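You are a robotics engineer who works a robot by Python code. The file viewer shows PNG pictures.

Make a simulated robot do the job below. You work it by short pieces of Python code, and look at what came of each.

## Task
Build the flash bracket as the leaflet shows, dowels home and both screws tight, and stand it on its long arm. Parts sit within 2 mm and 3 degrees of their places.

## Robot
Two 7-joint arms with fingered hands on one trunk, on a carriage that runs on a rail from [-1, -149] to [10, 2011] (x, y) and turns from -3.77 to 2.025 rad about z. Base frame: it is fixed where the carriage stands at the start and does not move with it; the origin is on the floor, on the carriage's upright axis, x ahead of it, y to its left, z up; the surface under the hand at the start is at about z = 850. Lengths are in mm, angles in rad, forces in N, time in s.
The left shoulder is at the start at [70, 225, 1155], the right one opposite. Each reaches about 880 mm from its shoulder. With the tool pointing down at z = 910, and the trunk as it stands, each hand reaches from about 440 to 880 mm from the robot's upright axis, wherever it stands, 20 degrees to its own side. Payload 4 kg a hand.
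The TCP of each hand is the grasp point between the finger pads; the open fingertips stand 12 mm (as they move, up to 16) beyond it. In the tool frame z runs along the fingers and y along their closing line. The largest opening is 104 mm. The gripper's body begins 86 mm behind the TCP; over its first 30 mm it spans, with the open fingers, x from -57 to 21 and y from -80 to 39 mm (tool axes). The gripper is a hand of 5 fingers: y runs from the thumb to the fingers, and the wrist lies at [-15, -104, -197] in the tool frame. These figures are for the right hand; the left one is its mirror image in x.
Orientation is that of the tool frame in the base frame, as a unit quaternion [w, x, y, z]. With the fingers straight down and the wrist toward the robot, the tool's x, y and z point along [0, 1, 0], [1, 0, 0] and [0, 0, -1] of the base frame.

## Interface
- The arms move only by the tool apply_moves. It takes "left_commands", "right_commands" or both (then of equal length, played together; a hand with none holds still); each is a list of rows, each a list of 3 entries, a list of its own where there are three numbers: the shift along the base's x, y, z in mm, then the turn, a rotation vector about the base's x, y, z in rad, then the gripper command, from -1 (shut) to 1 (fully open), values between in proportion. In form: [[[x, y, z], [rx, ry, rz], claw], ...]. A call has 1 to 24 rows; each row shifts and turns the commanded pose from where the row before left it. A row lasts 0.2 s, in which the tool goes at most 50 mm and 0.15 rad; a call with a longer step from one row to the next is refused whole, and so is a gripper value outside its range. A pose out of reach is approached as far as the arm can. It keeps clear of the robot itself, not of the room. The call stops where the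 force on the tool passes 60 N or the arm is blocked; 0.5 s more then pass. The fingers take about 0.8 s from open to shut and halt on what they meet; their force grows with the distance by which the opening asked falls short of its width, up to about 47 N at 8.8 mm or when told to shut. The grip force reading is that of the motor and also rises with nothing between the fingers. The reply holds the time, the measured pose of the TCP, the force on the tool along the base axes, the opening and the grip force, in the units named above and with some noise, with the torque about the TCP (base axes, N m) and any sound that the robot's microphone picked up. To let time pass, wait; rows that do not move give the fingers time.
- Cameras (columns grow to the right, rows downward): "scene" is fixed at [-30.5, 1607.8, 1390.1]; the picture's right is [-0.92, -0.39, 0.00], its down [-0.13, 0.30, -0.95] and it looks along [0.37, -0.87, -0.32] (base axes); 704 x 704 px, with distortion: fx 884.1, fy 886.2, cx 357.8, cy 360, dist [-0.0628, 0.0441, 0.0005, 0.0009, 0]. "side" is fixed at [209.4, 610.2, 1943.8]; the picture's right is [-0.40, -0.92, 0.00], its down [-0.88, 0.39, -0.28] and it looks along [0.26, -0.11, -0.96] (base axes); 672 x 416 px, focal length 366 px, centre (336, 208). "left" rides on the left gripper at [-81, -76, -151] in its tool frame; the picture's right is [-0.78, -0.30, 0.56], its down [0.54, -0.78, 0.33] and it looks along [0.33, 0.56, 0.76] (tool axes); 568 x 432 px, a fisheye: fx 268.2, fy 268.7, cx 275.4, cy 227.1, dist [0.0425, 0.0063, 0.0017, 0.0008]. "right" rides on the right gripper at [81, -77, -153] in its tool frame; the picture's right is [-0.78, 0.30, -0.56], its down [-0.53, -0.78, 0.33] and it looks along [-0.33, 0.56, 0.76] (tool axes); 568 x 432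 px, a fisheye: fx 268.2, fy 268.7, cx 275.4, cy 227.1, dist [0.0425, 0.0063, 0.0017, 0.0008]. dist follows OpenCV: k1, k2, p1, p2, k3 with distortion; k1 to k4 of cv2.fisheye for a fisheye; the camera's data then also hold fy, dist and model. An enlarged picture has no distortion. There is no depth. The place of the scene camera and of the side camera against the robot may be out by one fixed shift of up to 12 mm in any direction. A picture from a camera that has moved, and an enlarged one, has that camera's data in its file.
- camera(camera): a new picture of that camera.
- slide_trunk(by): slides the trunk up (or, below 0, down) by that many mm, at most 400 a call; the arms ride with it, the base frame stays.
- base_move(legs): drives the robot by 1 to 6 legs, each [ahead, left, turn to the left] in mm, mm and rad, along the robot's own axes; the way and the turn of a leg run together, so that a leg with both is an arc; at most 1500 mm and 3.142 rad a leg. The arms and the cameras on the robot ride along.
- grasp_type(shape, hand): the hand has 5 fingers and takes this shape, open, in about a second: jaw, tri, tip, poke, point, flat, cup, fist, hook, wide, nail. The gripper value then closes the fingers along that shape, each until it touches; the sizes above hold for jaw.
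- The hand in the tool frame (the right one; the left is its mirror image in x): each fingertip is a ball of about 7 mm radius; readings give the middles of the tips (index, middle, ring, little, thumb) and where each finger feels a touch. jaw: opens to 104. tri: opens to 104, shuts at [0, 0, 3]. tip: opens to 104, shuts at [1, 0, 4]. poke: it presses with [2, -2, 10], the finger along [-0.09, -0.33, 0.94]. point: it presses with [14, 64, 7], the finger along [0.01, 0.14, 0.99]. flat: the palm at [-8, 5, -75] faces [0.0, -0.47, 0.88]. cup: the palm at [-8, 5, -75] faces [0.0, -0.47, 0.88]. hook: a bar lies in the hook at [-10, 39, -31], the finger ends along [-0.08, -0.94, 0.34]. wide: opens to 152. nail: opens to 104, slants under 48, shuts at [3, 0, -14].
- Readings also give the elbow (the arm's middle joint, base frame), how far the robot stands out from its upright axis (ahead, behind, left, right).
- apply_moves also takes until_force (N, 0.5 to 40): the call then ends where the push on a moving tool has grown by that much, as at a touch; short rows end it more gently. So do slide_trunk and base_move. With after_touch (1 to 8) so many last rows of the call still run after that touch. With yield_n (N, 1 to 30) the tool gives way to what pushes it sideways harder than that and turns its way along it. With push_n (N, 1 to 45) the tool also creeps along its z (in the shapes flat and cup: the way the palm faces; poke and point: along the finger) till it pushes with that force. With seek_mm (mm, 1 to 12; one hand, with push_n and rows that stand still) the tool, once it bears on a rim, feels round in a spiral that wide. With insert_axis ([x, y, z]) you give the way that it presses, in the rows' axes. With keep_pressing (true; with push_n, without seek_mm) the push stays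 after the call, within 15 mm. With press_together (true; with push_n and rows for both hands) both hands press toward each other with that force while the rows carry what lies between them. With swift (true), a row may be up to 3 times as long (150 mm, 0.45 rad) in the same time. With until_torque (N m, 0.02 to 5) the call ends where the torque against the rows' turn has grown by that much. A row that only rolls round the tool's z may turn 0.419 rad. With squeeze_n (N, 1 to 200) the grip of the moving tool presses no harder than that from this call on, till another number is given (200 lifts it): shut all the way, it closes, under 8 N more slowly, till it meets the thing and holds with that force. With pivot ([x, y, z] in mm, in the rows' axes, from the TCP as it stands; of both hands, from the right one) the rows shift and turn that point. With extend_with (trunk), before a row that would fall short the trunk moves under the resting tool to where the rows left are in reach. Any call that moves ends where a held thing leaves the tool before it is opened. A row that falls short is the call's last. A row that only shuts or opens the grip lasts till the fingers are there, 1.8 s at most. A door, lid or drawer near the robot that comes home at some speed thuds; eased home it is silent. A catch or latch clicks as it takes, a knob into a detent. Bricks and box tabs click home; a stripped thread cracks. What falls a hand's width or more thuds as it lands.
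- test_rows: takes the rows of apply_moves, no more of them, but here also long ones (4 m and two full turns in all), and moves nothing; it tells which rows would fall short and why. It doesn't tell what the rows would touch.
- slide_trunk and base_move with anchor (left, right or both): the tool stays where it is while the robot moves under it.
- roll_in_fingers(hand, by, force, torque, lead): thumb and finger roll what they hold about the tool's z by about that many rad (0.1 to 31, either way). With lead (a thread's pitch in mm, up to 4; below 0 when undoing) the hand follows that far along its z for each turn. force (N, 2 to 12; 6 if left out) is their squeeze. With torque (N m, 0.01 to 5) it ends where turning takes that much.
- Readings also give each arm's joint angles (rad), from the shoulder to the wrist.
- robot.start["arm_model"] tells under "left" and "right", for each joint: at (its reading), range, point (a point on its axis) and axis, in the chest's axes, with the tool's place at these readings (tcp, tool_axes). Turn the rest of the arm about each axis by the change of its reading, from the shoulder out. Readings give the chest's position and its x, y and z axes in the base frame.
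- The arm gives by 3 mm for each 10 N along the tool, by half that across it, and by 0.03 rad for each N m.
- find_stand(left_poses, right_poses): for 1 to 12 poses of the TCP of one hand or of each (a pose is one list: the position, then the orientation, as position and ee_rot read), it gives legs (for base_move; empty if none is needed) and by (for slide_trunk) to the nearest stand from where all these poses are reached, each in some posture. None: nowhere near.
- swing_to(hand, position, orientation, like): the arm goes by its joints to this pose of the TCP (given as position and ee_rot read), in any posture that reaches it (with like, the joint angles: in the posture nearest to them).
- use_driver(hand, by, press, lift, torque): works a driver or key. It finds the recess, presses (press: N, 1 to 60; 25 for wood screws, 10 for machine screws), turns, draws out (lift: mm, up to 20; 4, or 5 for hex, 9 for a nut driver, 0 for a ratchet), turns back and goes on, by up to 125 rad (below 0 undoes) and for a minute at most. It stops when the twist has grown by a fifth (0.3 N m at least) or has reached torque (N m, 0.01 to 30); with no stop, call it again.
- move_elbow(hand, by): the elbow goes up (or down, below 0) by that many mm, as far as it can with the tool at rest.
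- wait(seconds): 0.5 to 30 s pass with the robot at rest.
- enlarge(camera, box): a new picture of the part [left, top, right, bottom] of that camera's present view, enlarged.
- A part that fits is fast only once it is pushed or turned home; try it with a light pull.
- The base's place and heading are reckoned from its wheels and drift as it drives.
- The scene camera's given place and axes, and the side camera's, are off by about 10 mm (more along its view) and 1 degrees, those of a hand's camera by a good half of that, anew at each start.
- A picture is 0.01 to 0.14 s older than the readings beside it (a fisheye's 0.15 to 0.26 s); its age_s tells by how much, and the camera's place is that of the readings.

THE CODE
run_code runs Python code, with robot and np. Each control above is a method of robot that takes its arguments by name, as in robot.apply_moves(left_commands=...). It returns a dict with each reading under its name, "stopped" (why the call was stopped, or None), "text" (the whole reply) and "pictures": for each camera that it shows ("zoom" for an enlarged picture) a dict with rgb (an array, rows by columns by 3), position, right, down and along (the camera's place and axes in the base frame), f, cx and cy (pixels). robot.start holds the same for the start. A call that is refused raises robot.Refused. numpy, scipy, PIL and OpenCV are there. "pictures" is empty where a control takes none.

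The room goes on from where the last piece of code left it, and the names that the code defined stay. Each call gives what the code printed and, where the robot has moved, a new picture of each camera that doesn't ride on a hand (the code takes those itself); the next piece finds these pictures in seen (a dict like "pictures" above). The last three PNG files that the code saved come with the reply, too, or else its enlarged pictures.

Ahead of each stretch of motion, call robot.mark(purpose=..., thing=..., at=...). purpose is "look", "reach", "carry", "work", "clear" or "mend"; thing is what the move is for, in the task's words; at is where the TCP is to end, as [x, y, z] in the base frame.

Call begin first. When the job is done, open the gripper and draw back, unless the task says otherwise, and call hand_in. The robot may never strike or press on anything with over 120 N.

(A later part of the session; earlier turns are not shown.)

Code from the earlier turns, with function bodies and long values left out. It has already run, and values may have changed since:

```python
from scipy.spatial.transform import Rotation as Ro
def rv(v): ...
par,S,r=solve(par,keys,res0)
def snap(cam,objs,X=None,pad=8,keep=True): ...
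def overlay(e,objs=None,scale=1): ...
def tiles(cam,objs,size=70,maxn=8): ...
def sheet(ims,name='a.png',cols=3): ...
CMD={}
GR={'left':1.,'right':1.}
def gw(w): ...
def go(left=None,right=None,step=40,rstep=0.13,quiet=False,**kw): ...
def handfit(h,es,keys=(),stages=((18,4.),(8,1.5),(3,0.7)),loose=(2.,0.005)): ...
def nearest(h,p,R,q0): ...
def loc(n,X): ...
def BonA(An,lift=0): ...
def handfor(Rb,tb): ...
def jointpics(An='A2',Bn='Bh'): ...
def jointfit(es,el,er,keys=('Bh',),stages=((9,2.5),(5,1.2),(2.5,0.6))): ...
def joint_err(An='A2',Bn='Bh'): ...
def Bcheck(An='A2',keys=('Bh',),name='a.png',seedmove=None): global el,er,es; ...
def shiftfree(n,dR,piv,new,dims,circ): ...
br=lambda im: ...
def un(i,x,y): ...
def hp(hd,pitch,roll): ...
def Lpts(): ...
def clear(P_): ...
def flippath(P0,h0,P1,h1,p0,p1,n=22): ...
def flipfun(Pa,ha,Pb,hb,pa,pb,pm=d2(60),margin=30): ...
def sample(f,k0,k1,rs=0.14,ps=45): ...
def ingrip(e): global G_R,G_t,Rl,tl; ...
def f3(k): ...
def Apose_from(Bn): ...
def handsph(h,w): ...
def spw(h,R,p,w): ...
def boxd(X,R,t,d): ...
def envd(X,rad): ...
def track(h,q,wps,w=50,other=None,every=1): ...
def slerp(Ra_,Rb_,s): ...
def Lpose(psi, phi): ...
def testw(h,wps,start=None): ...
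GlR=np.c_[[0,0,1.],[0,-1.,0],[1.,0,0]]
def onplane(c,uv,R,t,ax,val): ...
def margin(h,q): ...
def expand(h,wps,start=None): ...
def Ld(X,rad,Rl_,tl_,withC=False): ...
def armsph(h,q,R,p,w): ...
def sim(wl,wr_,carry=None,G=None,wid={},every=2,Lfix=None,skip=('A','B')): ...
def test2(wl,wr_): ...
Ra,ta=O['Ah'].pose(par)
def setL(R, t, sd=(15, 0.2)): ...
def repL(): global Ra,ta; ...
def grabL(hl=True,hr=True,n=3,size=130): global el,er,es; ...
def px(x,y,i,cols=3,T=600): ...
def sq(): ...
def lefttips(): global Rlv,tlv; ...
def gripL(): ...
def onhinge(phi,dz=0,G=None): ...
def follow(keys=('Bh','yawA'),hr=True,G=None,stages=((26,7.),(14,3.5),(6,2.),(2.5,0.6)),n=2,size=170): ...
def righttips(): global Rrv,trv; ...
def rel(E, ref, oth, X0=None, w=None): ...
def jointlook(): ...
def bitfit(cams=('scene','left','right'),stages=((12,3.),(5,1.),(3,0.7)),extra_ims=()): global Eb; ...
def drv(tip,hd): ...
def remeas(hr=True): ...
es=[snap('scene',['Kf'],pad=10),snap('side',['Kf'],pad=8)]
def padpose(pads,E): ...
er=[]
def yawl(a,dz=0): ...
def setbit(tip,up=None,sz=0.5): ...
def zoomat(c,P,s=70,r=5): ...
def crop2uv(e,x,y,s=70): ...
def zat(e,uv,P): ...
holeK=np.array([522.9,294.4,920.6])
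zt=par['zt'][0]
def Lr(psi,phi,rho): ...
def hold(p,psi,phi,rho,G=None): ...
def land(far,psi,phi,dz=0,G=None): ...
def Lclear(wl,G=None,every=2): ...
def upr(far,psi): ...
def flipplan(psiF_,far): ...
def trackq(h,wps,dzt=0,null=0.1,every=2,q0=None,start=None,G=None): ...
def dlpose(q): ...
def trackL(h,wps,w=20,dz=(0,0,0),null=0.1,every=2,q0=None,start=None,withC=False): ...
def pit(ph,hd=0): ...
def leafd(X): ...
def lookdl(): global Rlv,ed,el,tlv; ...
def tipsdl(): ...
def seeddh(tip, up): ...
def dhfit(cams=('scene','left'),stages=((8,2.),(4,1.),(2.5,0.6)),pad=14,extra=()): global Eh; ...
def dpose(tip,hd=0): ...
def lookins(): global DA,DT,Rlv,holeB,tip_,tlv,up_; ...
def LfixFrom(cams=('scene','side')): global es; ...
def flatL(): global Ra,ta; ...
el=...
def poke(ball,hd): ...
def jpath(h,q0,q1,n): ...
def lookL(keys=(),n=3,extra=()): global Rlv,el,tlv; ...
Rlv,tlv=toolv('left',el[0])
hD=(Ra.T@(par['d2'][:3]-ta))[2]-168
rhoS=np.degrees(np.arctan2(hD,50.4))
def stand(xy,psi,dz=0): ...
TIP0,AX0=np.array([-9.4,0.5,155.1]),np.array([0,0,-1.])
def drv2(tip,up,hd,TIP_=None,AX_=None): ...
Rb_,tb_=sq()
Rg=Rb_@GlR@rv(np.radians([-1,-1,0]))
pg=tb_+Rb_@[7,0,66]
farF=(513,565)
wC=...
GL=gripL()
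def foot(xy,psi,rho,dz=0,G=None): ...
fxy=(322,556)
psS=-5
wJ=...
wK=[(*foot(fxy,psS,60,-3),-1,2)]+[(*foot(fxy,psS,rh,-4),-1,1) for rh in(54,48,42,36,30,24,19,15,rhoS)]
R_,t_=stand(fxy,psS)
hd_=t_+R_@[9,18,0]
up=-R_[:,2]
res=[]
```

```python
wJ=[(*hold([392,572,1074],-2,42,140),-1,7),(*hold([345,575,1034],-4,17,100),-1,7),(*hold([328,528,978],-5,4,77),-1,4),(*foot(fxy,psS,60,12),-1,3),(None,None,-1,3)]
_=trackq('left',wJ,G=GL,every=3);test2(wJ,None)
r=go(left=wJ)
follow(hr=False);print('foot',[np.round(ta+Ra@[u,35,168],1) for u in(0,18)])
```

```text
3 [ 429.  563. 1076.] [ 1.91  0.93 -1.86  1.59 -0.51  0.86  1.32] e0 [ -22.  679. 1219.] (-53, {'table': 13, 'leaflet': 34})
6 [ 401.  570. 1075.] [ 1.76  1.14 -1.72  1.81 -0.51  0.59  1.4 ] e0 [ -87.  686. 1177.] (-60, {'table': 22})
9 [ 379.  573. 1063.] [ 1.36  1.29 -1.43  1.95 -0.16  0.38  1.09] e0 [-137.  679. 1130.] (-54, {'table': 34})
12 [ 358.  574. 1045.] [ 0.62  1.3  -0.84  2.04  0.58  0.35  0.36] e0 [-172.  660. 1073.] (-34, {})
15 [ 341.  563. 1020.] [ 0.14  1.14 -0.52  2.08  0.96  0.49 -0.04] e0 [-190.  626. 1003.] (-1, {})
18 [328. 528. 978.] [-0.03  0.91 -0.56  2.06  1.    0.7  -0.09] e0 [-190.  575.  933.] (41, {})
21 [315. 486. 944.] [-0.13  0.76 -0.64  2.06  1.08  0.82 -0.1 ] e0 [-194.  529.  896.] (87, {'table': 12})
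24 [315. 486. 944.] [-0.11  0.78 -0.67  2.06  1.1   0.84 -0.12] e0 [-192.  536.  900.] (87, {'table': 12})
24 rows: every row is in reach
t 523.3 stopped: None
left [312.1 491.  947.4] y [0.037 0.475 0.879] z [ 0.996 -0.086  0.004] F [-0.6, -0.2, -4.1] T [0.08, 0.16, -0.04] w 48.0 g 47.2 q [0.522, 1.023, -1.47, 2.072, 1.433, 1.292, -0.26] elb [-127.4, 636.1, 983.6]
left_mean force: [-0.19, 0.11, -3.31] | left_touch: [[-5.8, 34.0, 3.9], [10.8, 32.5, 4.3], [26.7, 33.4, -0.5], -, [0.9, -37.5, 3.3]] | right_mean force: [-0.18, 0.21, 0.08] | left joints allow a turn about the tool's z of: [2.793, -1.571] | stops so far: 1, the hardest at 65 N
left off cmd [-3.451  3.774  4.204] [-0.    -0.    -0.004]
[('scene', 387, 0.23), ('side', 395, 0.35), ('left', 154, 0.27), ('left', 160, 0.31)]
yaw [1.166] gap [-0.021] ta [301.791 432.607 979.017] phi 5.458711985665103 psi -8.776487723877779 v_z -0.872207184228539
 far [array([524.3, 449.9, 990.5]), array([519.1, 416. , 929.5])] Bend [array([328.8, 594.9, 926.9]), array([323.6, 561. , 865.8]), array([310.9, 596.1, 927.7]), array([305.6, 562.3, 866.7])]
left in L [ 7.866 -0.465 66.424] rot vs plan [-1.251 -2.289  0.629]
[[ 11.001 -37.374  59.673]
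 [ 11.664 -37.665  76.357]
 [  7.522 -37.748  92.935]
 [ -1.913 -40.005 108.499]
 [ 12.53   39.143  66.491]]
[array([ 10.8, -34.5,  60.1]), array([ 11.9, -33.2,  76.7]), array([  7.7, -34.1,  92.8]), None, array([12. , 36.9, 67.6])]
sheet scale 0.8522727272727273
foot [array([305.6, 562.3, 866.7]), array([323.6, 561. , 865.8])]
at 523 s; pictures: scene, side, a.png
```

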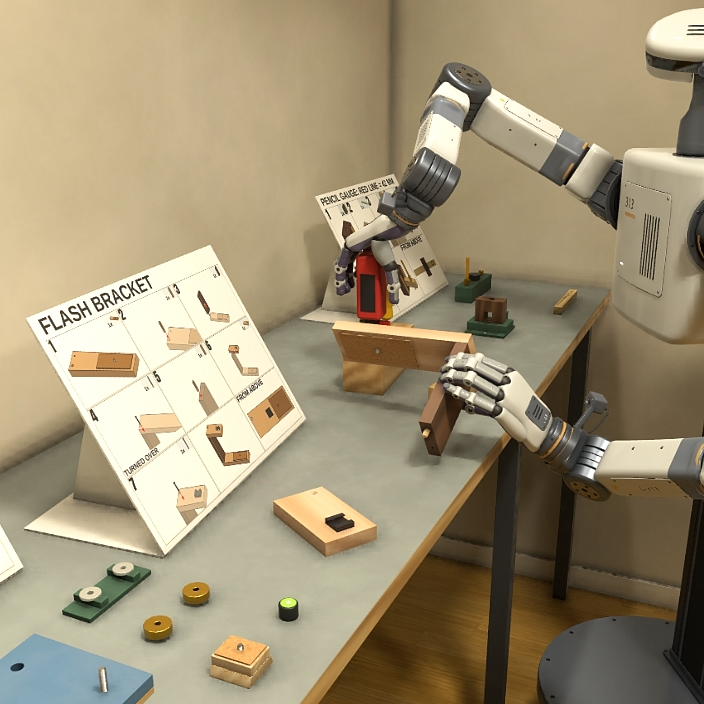

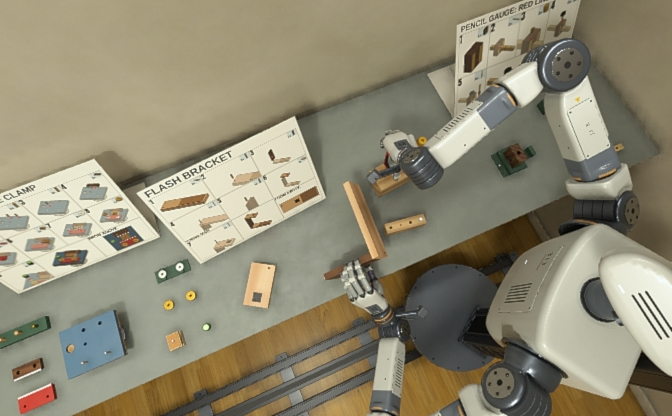

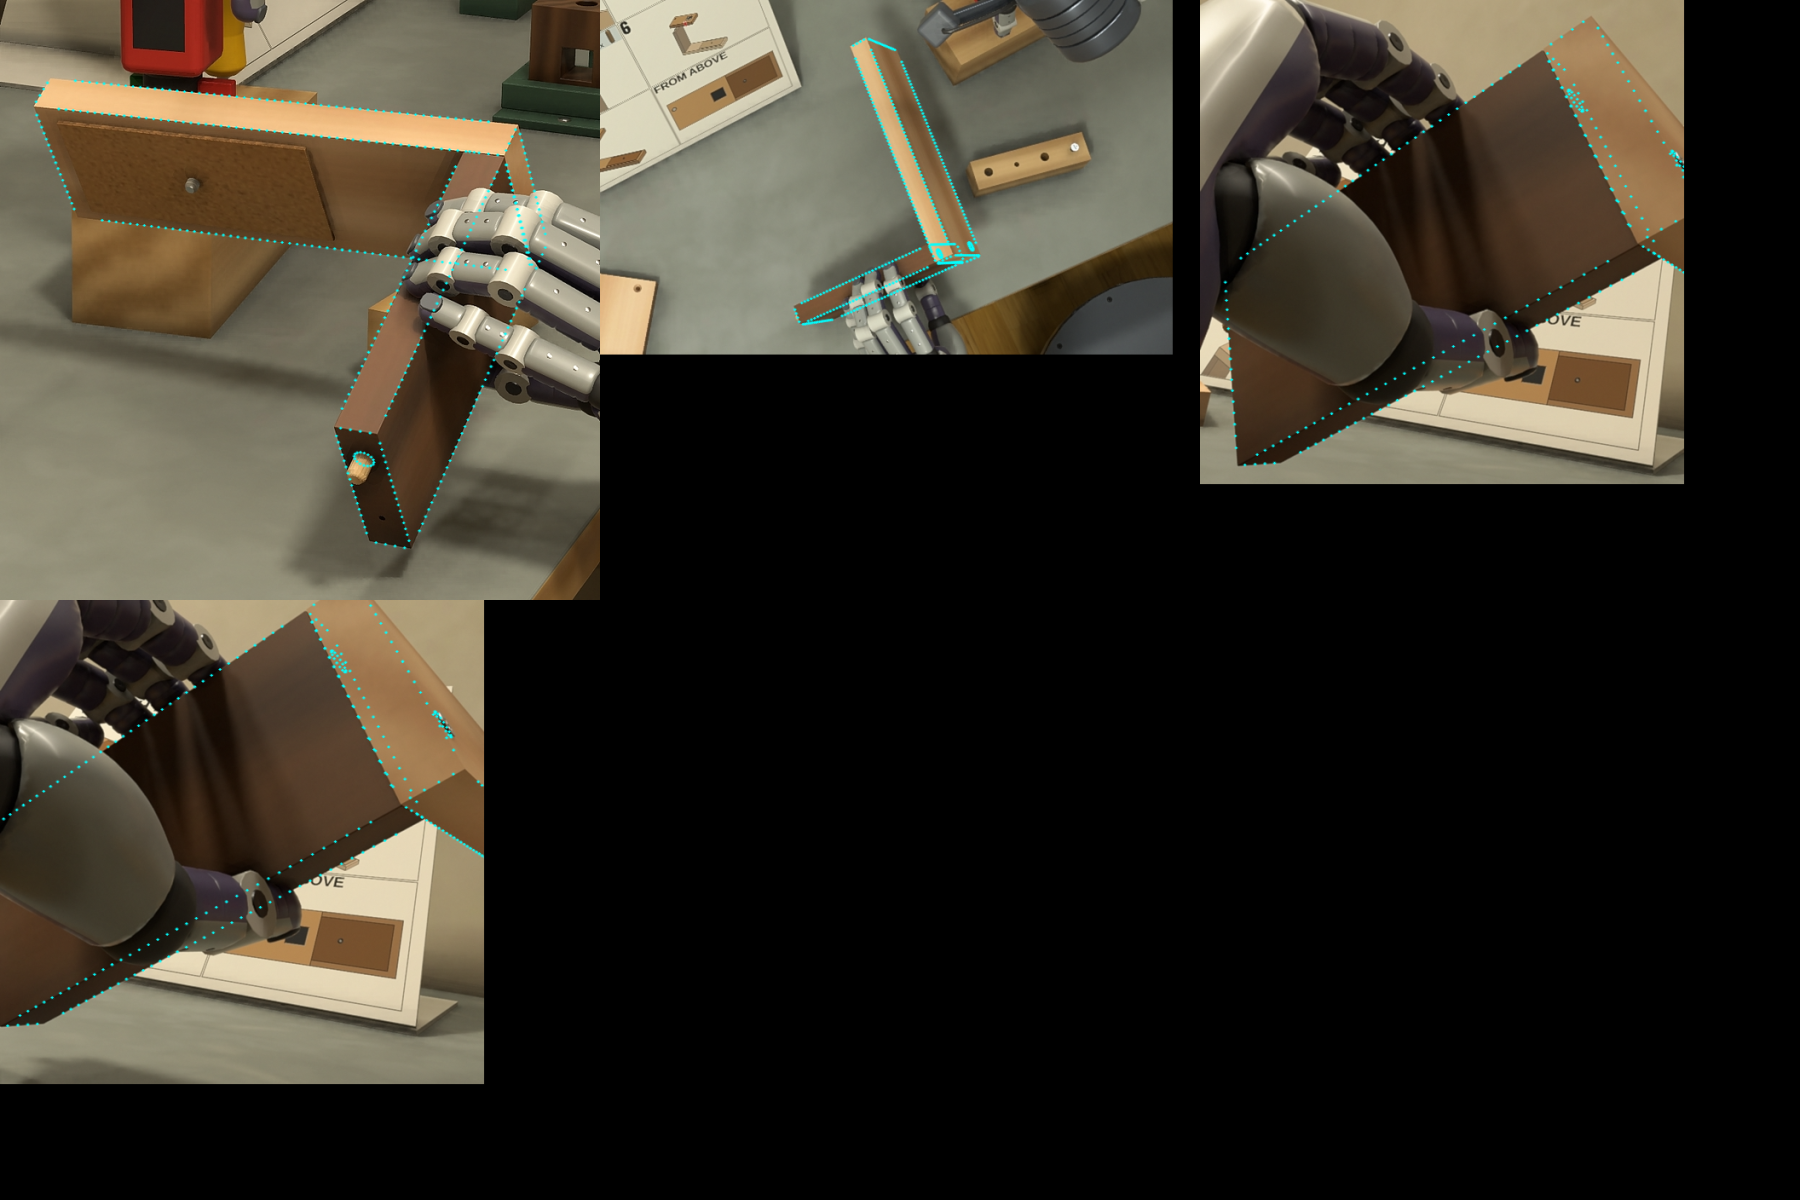

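```python
GL=gripL();CMD['left']=(Rlv,tlv)
fxy=(320,560)
wK=[(*foot(fxy,psS,60,2),-1,2),(*foot(fxy,psS,59,-4),-1,2)]+[(*foot(fxy,psS,rh,-5),-1,1) for rh in(54,48,42,36)]+[(None,None,-1,3)]
r=go(left=wK)
follow(hr=False);print('foot',[np.round(ta+Ra@[u,35,168],1) for u in(0,18)],'rho',np.degrees(np.arcsin(-Ra[2,1])))
```

```text
t 525.6 stopped: None
left [315.6 528.6 952.3] y [0.052 0.796 0.603] z [ 0.993 -0.103  0.05 ] F [1.1, -0.7, 5.3] T [0.21, 0.14, -0.02] w 48.0 g 47.1 q [0.522, 1.045, -1.417, 2.119, 1.695, 1.299, 0.019] elb [-129.5, 640.9, 990.5]
left_mean force: [1.28, -1.22, 5.13] | left_touch: [[-6.0, 34.5, 4.0], [9.6, 34.2, 3.7], [26.2, 32.2, -0.7], [43.1, 33.0, -16.2], [-0.2, -35.9, 2.3]] | right_mean force: [0.11, -0.37, 0.12] | left joints allow a turn about the tool's z of: [3.316, -1.222] | stops so far: 1, the hardest at 65 N
left off cmd [0.644 0.422 4.09 ] [ 0.011 -0.008 -0.007]
[('scene', 120, 1.1), ('side', 269, 0.39), ('left', 86, 1.04), ('left', 23, 0.48)]
yaw [-5.817] gap [-0.021] ta [ 311.631  487.967 1004.822] phi -2.6326094739727623 psi 2.7527669814899554 v_z -0.5956272308668955
 far [array([ 530.4,  531.3, 1019.3]), array([533.1, 475.2, 977.6])] Bend [array([331.2, 616.6, 891.5]), array([333.9, 560.5, 849.8]), array([313.2, 616.3, 890.9]), array([315.9, 560.1, 849.2])]
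left in L [ 6.519 -0.83  68.094] rot vs plan [-0.777 -4.853  0.516]
[[  9.666 -37.721  61.25 ]
 [ 11.152 -39.081  77.771]
 [  7.855 -39.667  93.401]
 [ -2.525 -40.969 110.829]
 [ 10.841  38.817  67.907]]
[array([  9.5, -35.3,  61.5]), array([ 10.5, -35.2,  77.1]), array([  7.6, -33.3,  94. ]), array([ -6.4, -34. , 112.1]), array([ 9.3, 35. , 68. ])]
sheet scale 0.8522727272727273
foot [array([315.9, 560.1, 849.2]), array([333.9, 560.5, 849.8])] rho 36.557358891381355
at 526 s; pictures: scene, side, a.png
```

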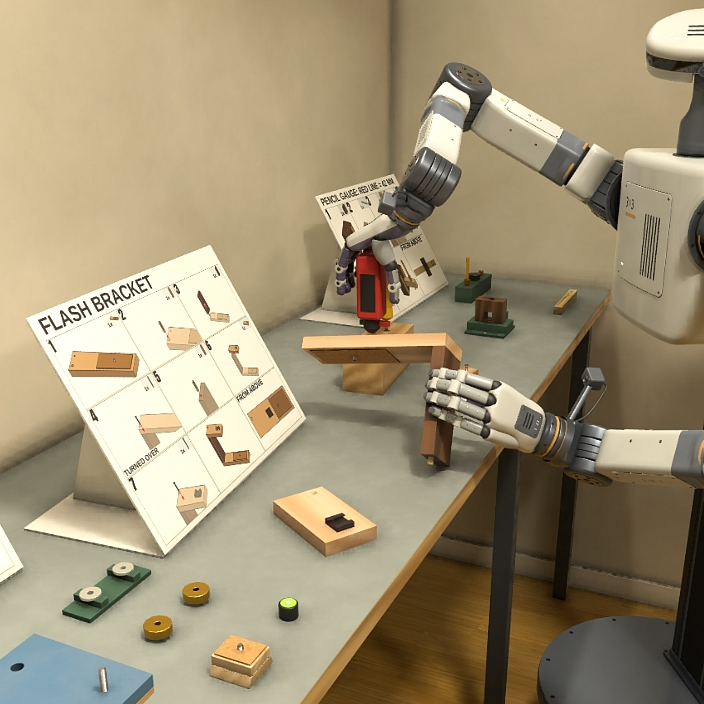

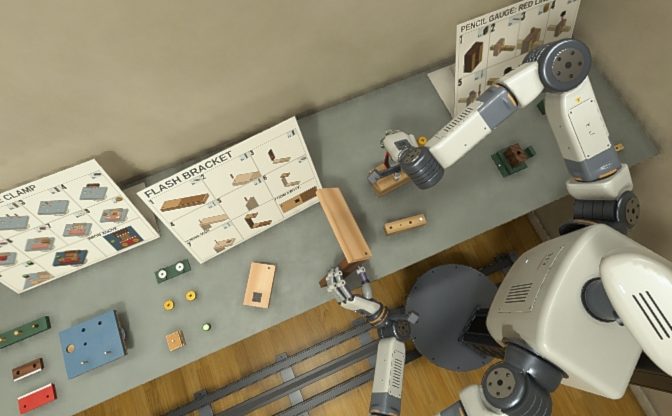

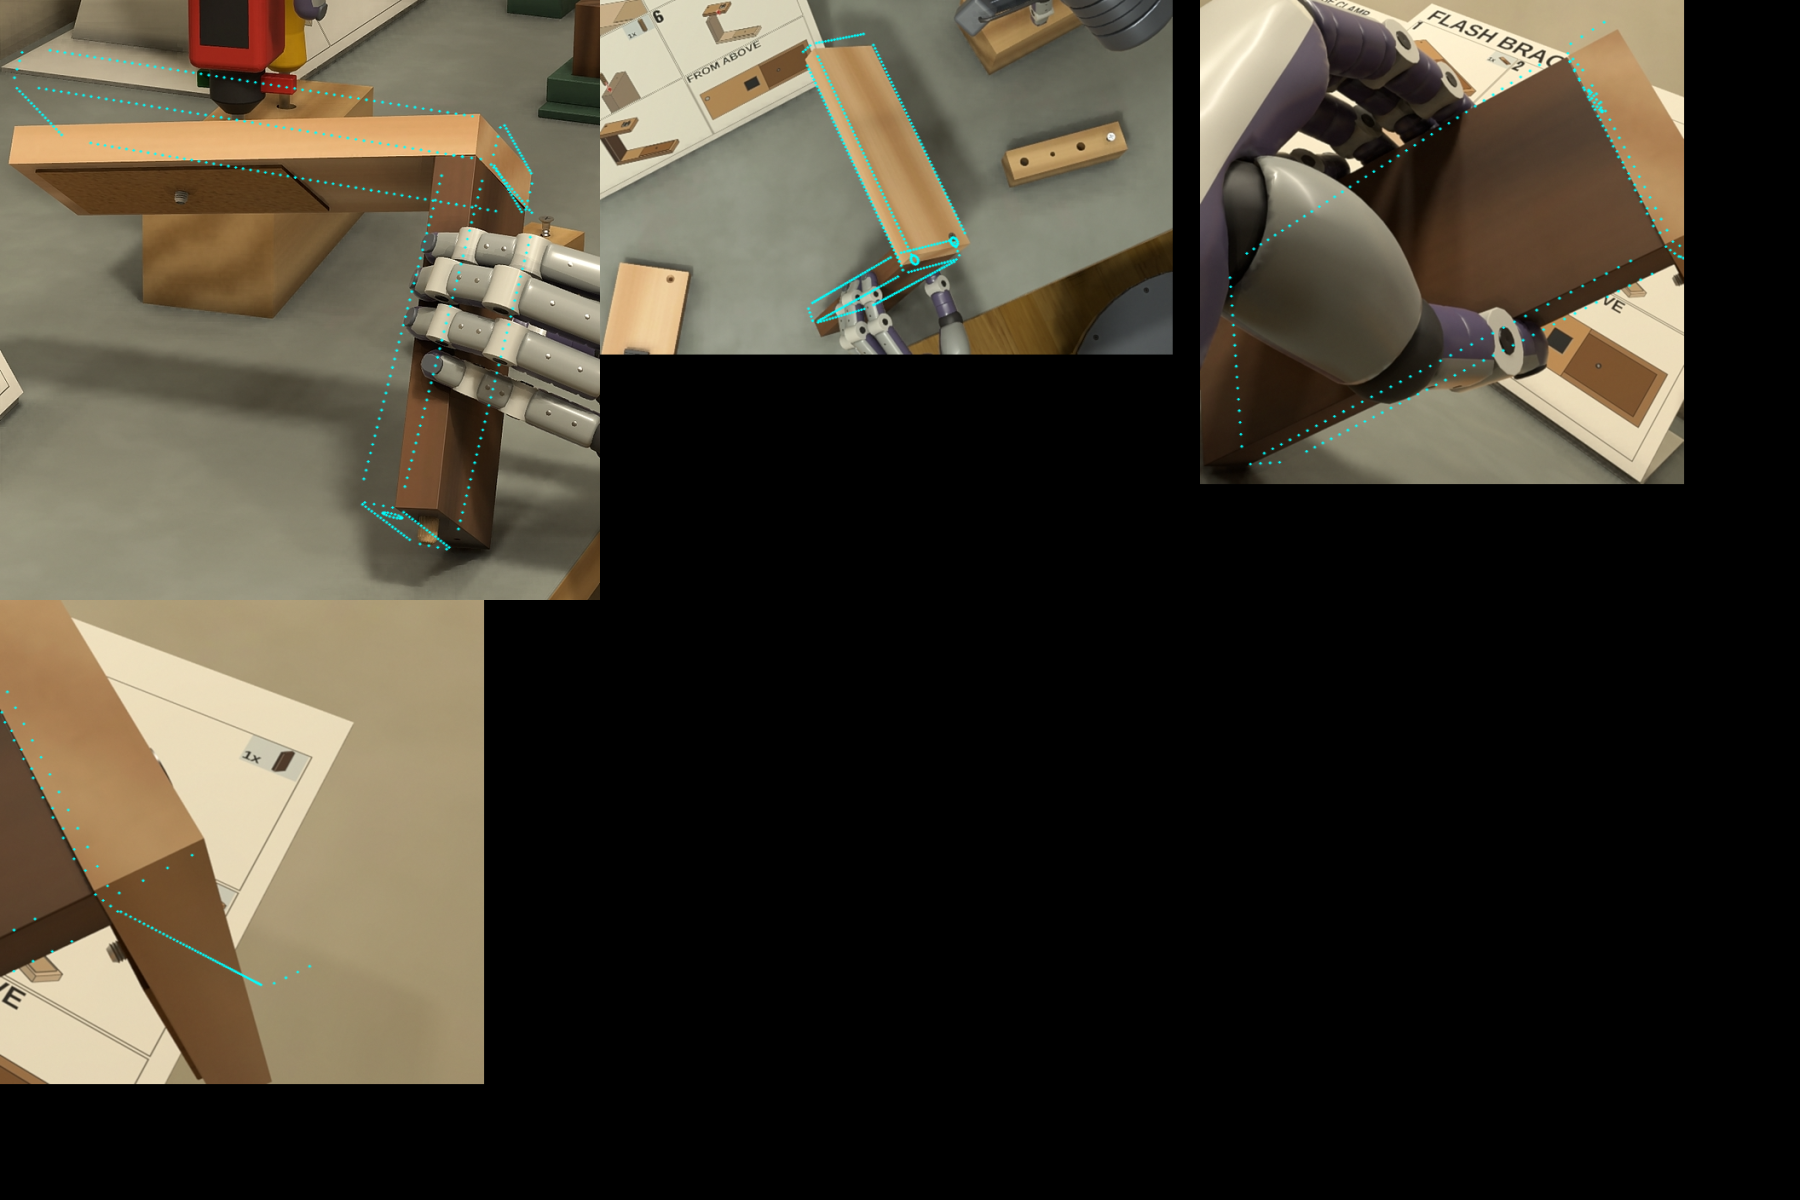

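```python
par['yawA'][:]=0.015
def Gpiv(deg,G=None,c=np.array([0,0,3.])):
    G=G or GL;Rn=G[0]@rv(np.radians([0,deg,0]));return Rn,G[1]+G[0]@c-Rn@c
follow(keys=('Bh',),hr=False,G=Gpiv(-11));print('foot',[np.round(ta+Ra@[u,35,168],1) for u in(0,18)],'rho',np.degrees(np.arcsin(-Ra[2,1])))
```

```text
[('scene', 382, 0.24), ('side', 401, 0.56), ('left', 90, 0.36), ('left', 102, 0.04)]
yaw [0.859] gap [-0.021] ta [ 317.136  487.935 1007.002] phi 10.487678271667045 psi -5.958818189593856 v_z -0.5852029479236251
 far [array([535.5, 527.7, 980.7]), array([529.6, 471.2, 939.7])] Bend [array([317.5, 615.6, 890.9]), array([311.6, 559.1, 849.9]), array([299.7, 615.5, 893.5]), array([293.8, 559. , 852.6])]
left in L [ 7.939 -0.165 66.971] rot vs plan [ -1.254 -12.828   1.007]
[[  9.785 -37.011  59.441]
 [ 13.536 -38.542  75.584]
 [ 12.434 -39.255  91.514]
 [  4.56  -40.649 110.202]
 [ 12.539  39.448  66.526]]
[array([  9.7, -34.6,  59.7]), array([ 12.9, -34.6,  75. ]), array([ 12.3, -32.9,  92.2]), array([  0.9, -33.7, 112.1]), array([11. , 35.7, 66.8])]
sheet scale 0.8522727272727273
foot [array([293.8, 559. , 852.6]), array([311.6, 559.1, 849.9])] rho 35.81732864520043
at 526 s; pictures: a.png
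```

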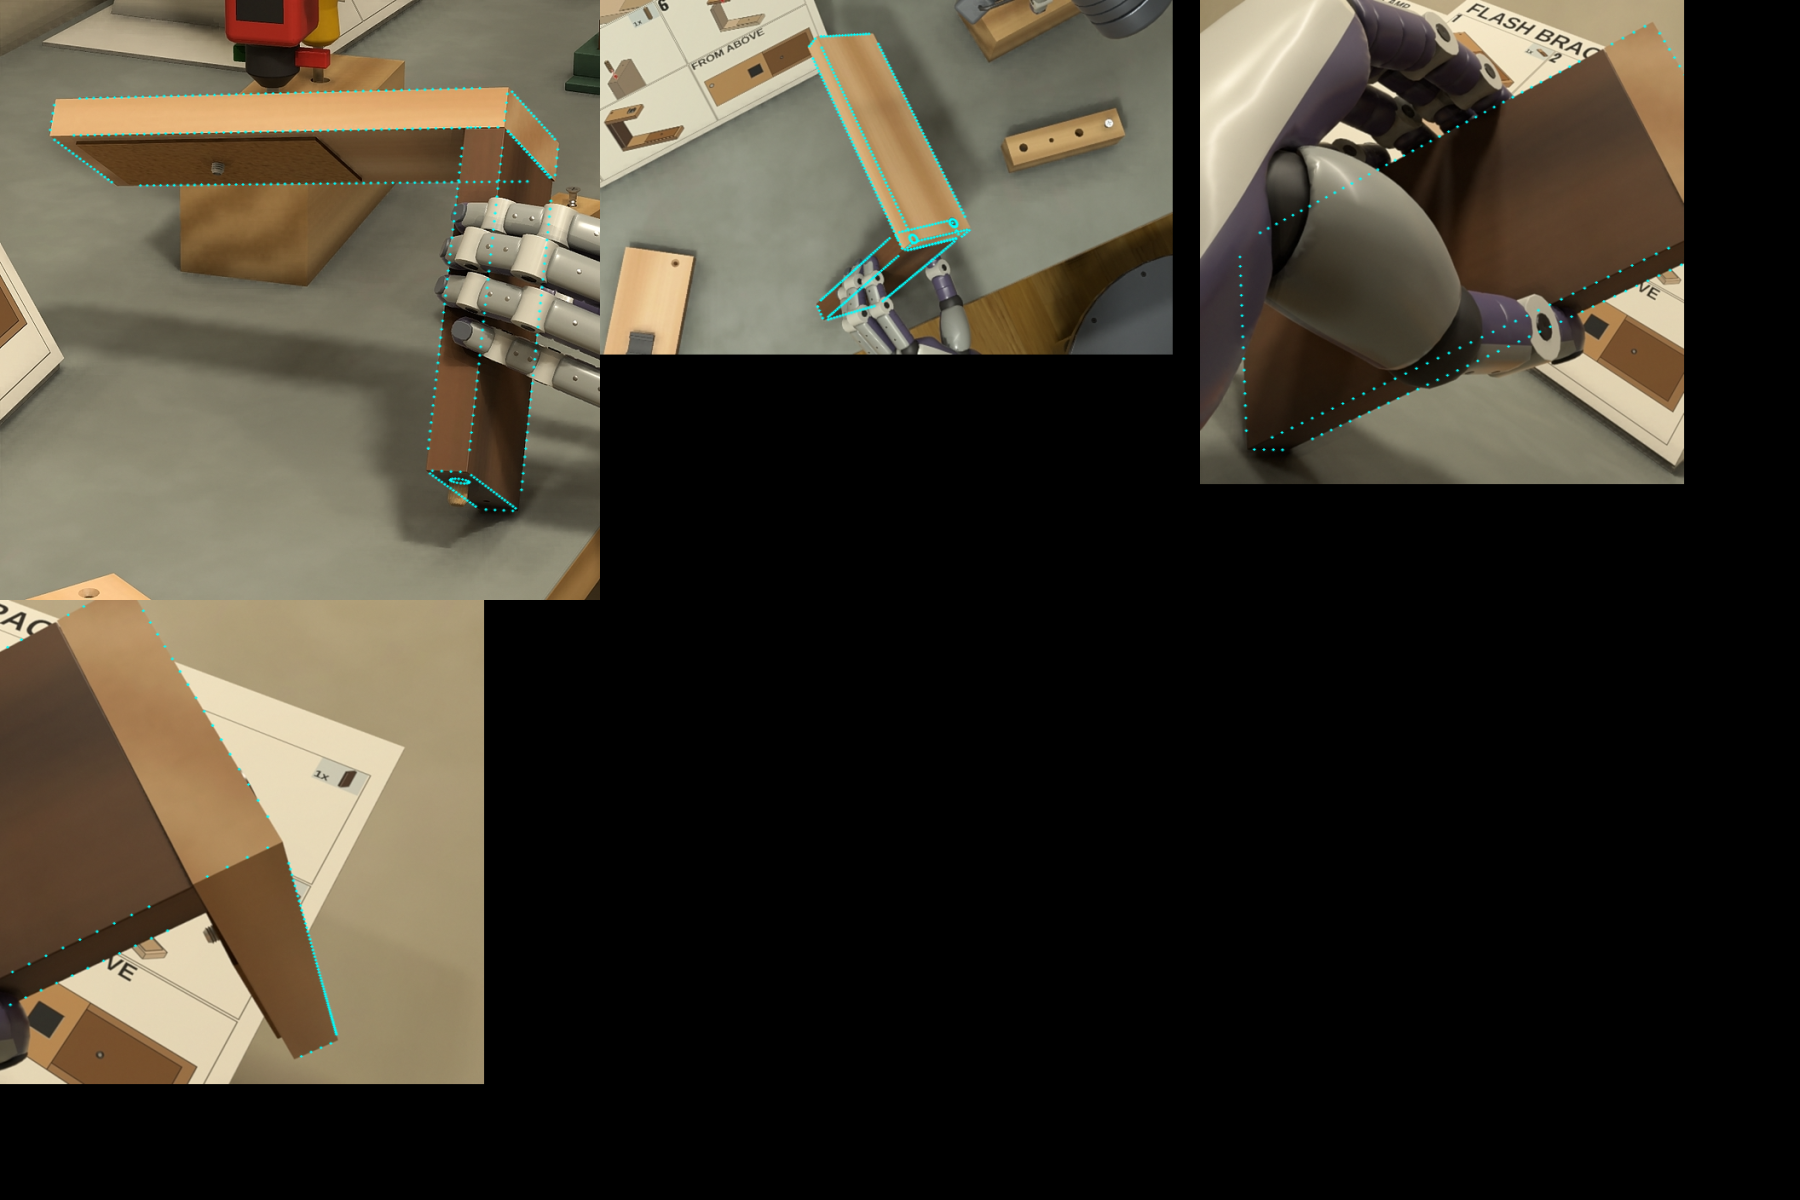

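```python
GL=gripL();CMD['left']=(Rlv,tlv);Rb0,tb0=sq()
cpt=np.array([18,35,168.]);P0=tb0+Rb0@cpt;Rt=Lr(-3,0,rhoS);dv=Ro.from_matrix(Rt@Rb0.T).as_rotvec();print(np.degrees(dv),P0)
def aboutfoot(s,dz=0):
    R=rv(dv*s)@Rb0;t=P0+[0,0,dz]-R@cpt;return t+R@GL[1],R@GL[0]
wK=[(*aboutfoot(s,-0.7),-1,1) for s in(0.06,0.16,0.28,0.41,0.54,0.67,0.79,0.89,0.96,1.0)]+[(None,None,-1,3)]
_=trackL('left',wK,w=70,every=4);test2(wK,None)
r=go(left=wK)
follow(hr=False);print('foot',[np.round(ta+Ra@[u,35,168],1) for u in(0,18)],'dowel',ta+Ra@[9,-15.4,168+hD],'rho',np.degrees(np.arcsin(-Ra[2,1])))
```

```text
[-24.77   -7.408  -2.139] [312.411 559.218 849.875]
4 [311. 546. 956.] [ 0.43  1.05 -1.29  2.13  1.74  1.27  0.17] e0 [-143.  632.  984.] hand (38, -9) arm 142 oth 245 {}
8 [305. 569. 956.] [ 0.34  1.06 -1.18  2.13  1.81  1.24  0.36] e0 [-156.  626.  981.] hand (43, -7) arm 142 oth 250 {}
12 [303. 574. 955.] [ 0.28  1.05 -1.1   2.13  1.81  1.21  0.4 ] e0 [-163.  621.  976.] hand (45, -5) arm 142 oth 252 {}
13 [303. 574. 955.] [ 0.27  1.05 -1.08  2.13  1.81  1.2   0.4 ] e0 [-164.  619.  974.] hand (45, -5) arm 142 oth 252 {}
13 rows: every row is in reach
t 528.3 stopped: None
left [300.5 575.2 955.2] y [0.036 0.974 0.222] z [ 0.972 -0.086  0.219] F [1.1, 0.2, 5.7] T [0.4, 0.04, -0.05] w 47.9 g 47.3 q [0.503, 1.1, -1.372, 2.126, 1.852, 1.319, 0.445] elb [-147.2, 642.2, 1005.3]
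left_mean force: [0.98, 0.73, 5.58] | left_touch: [[-5.6, 34.0, 4.1], [9.5, 34.4, 3.5], [25.1, 33.5, -0.1], -, [-1.2, -36.0, 2.9]] | right_mean force: [0.12, -0.17, -0.05] | left joints allow a turn about the tool's z of: [4.014, -1.396] | stops so far: 1, the hardest at 65 N
left off cmd [-1.456  0.305  0.601] [ 0.008  0.001 -0.008]
[('scene', 374, 0.09), ('side', 246, 0.2), ('left', 102, 0.41), ('left', 102, 0.05)]
yaw [0.993] gap [-0.021] ta [ 292.955  561.777 1022.625] phi 0.032074403696058025 psi -4.421403654188765 v_z -0.19307523438996907
 far [array([ 515.2,  582.5, 1011.6]), array([509.9, 514.1, 998.1])] Bend [array([316. , 627. , 864.5]), array([310.7, 558.5, 851. ]), array([298. , 628.4, 864.5]), array([292.7, 559.9, 851. ])]
left in L [ 7.988  0.134 67.732] rot vs plan [ -1.223 -12.557   1.911]
[[ 10.337 -37.407  59.697]
 [ 13.496 -38.38   75.77 ]
 [ 12.315 -39.341  91.682]
 [  4.348 -41.017 110.307]
 [ 11.351  40.773  68.049]]
[array([  9.9, -33.7,  60.3]), array([ 12.6, -34.6,  75.2]), array([ 12.5, -34.2,  91.2]), None, array([11.5, 36.1, 67. ])]
sheet scale 0.8522727272727273
foot [array([292.7, 559.9, 851. ]), array([310.7, 558.5, 851. ])] dowel [305.649 610.507 850.509] rho 11.132306028415037
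at 528 s; pictures: scene, side, a.png
```

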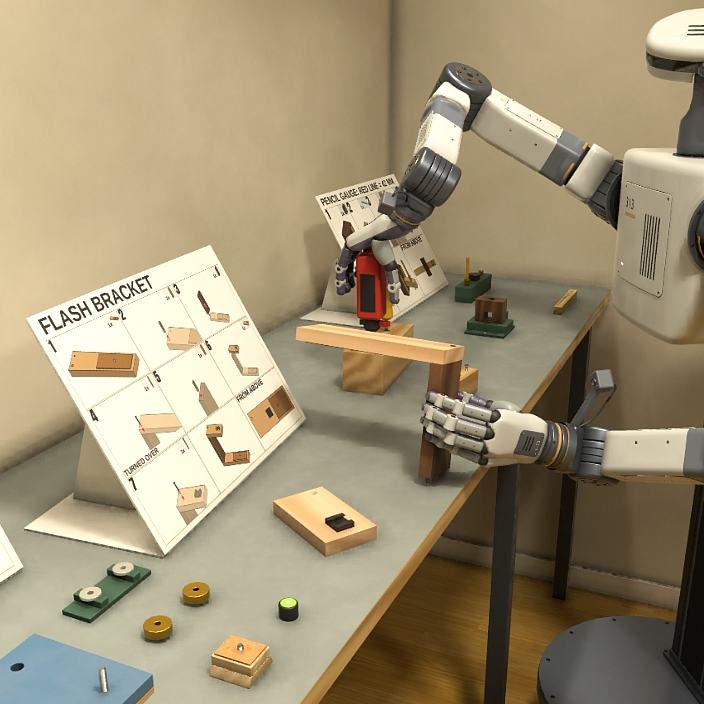

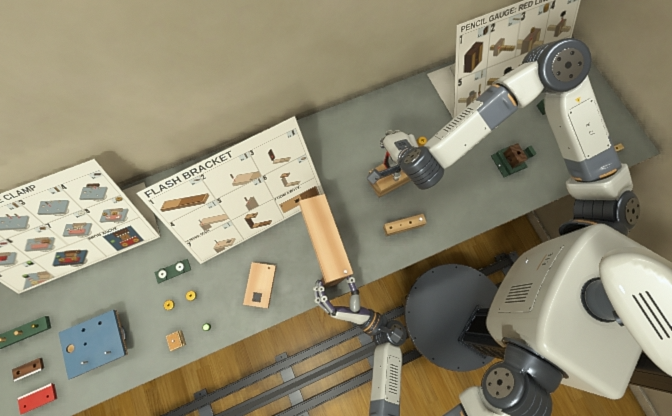

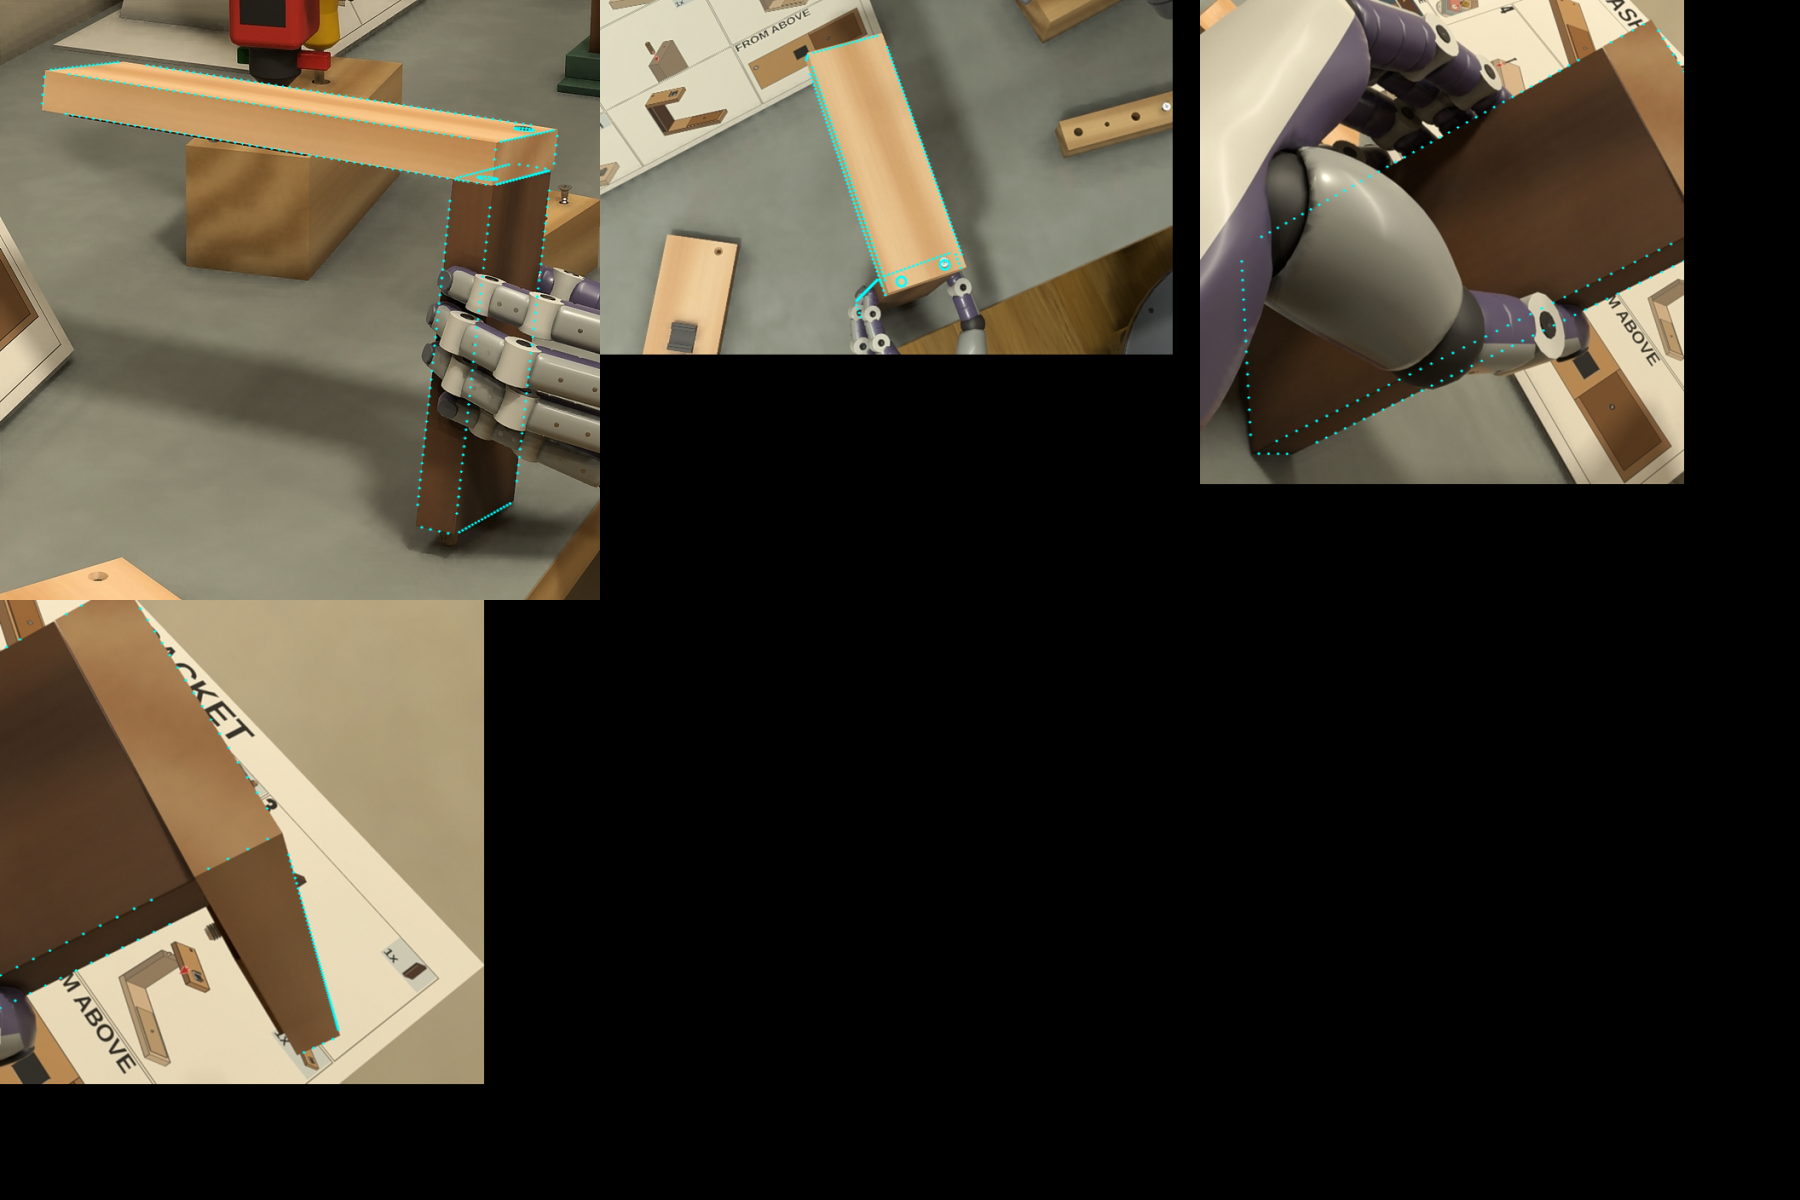

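```python
GL=gripL();CMD['left']=(Rlv,tlv)
er=tiles('right',['K'],size=170,maxn=2)
eK=[snap('side',['K'],pad=10),snap('scene',['K'],pad=10)]
Rrv,trv=handfit('right',eK+er,keys=('K',));print(par['K'],trv)
Xp=np.array([holeK+[a,b,c] for a in(-28,28) for b in(-5,30) for c in(10,150)])
Ed=[snap('right',['K'],X=Xp,pad=4),snap('scene',['K'],X=Xp,pad=4),snap('left',['K'],X=Xp,pad=4)]
sheet([e['p']['rgb'] for e in Ed],'a.png',2)
```

```text
[('side', 119, 0.73), ('scene', 99, 0.22), ('right', 42, 0.07)]
nr130 [-0.455 -0.377  0.15   0.001  0.    -0.   ]
[517.973 346.868  -1.472] [ 525.865  308.242 1013.41 ]
at 528 s; pictures: a.png
```

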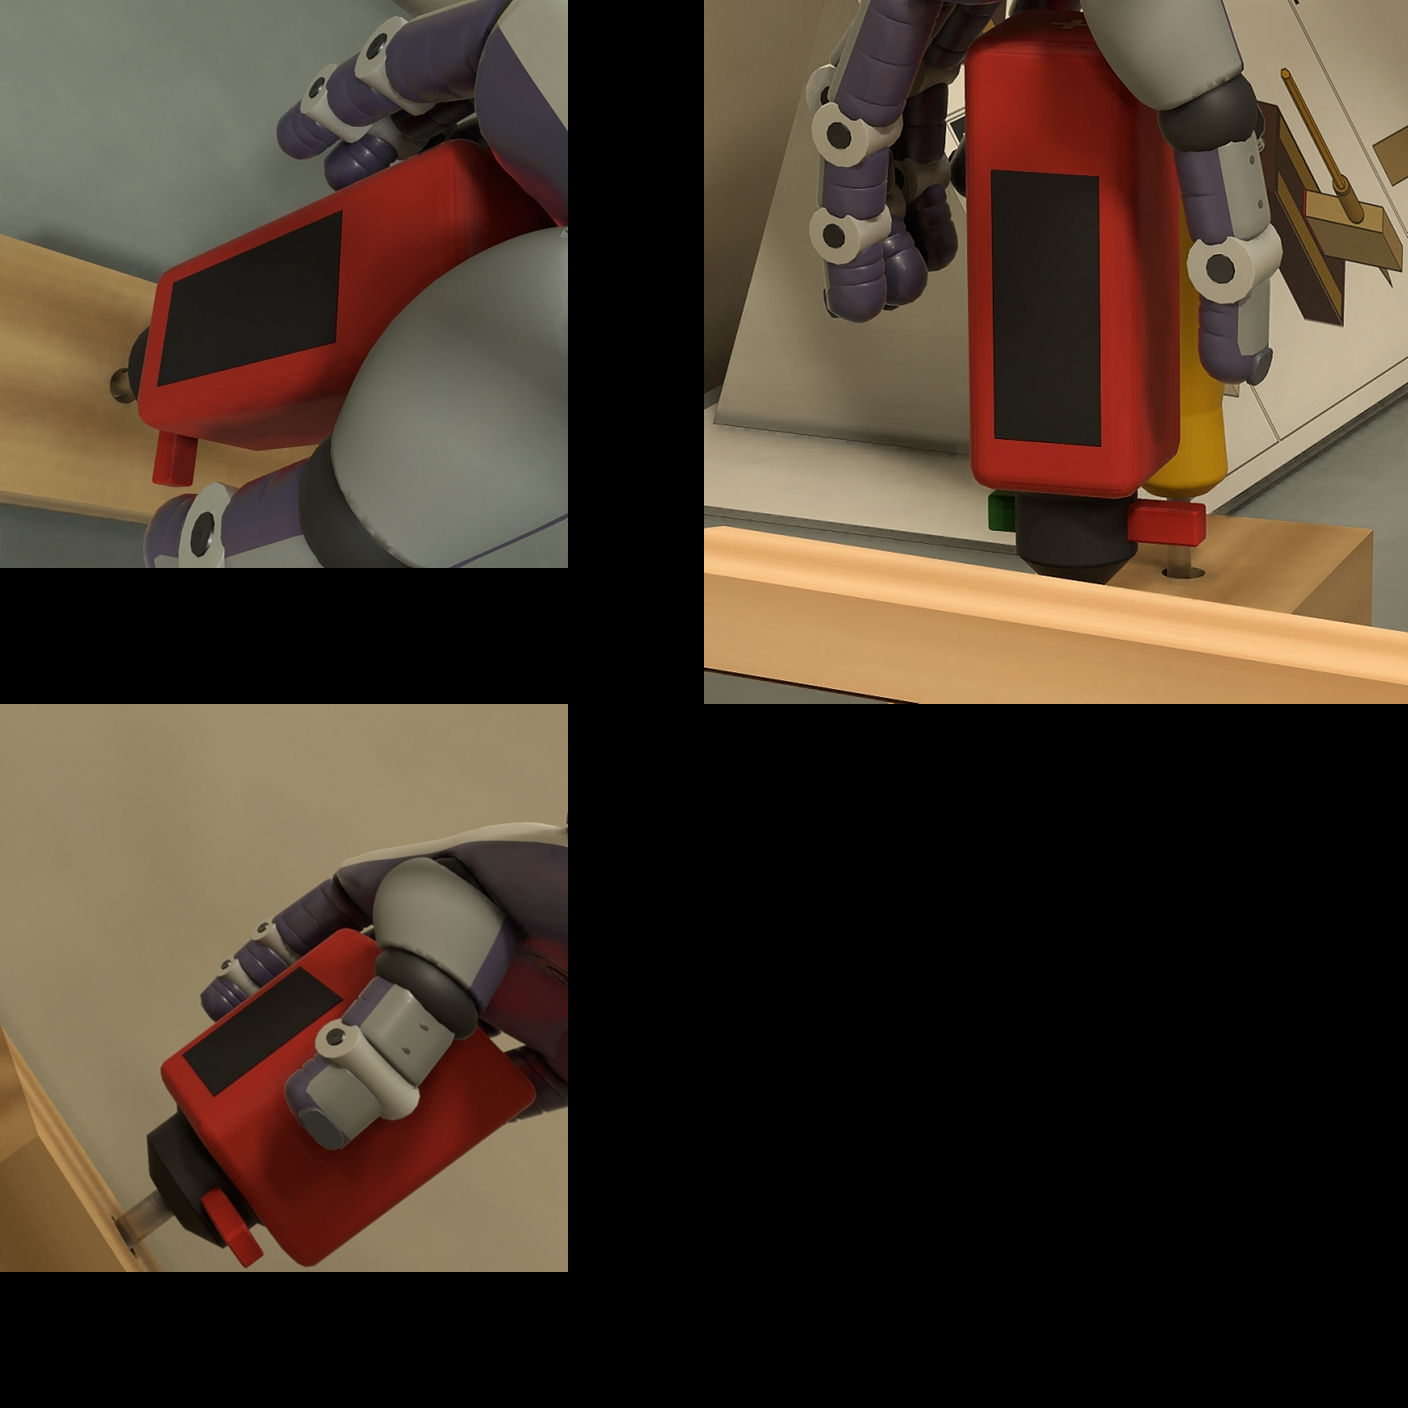

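```python
pads=[[np.array(u,float) for u in p_] for p_ in([(342,210),(287,169),(303,263)],[(336,342),(395,176),(343,295)],[(157,386),(397,446),(213,392)],[(174,282),(291,438),(183,351)])]
Rdv,cdv=padpose(pads,Ed);print(Rdv,cdv)
tipK=cdv+Rdv[:,2]*(854-cdv[2])/Rdv[2,2];print('tip',tipK,'at block top',cdv+Rdv[:,2]*(920.6-cdv[2])/Rdv[2,2],holeK,'pad centre to tip',np.linalg.norm(cdv-tipK))
```

```text
[ 535.934  317.836 1046.412] [0.3 0.3 0.5]
[ 510.308  315.428 1046.455] [0.2 0.1 0.2]
[509.416 315.321 982.659] [0.1 0.1 0.2]
[535.189 317.623 982.498] [0.1 0.2 0.2]
heading 6.072827652947597 5.235947799036833
[[-0.099  0.995 -0.013]
 [ 0.995  0.099 -0.003]
 [-0.001 -0.013 -1.   ]] [ 524.809  295.51  1014.532]
tip [522.75  295.108 854.   ] at block top [523.605 295.275 920.6  ] [522.9 294.4 920.6] pad centre to tip 160.54571977993163
at 528 s; pictures: none, as the robot has not moved
```

```python
CMD['right']=(Rrv,trv)
TIP0=np.array([-10.,0.5,155.1]);pgd=tipK-Rdv@TIP0;print(pgd,pgd-trv)
robot.mark(purpose='reach',thing='driver in its block',at=[float(x) for x in pgd])
r=go(right=[(pgd+[0,0,2],Rdv,0.4,2),(pgd,Rdv,0.25,1),(None,None,0.25,3)])
er=tiles('right',['K'],size=170,maxn=2);Rrv,trv=handfit('right',er,keys=());print('tip in hand',Rrv.T@(tipK-trv),np.degrees(Ro.from_matrix(Rdv.T@Rrv).as_rotvec()))
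sheet([snap(c,['K'],X=Xp,pad=4,keep=False)['p']['rgb'] for c in('right','scene')],'a.png',2)
```

```text
[ 523.256  305.399 1009.081] [-2.609 -2.843 -4.329]
t 529.7 stopped: None
right [ 522.7  304.2 1009.5] y [ 0.995  0.103 -0.016] z [-0.015 -0.005 -1.   ] F [-0.2, 0.8, 0.5] T [0.01, -0.02, -0.01] w 64.3 g 0.1 q [2.131, 0.506, -2.058, 1.96, -1.805, 1.389, -1.25] elb [483.1, -16.5, 1305.7]
left_mean force: [1.02, 0.29, 5.27] | left_touch: [[-6.0, 34.3, 3.7], [11.0, 34.0, 4.3], [26.3, 33.4, -0.7], -, [-1.0, -35.8, 2.2]] | right_mean force: [-0.54, 0.24, 0.24] | right joints allow a turn about the tool's z of: [4.887, -1.222] | stops so far: 1, the hardest at 65 N
right off cmd [-0.825 -1.048  2.009] [-0.004  0.004  0.003]
[('right', 126, 0.27)]
nr131 [ 0.339 -1.172  1.912 -0.004 -0.007 -0.002]
tip in hand [ -9.289   2.135 155.419] [ 0.661 -0.009 -0.239]
at 530 s; pictures: scene, side, a.png
```

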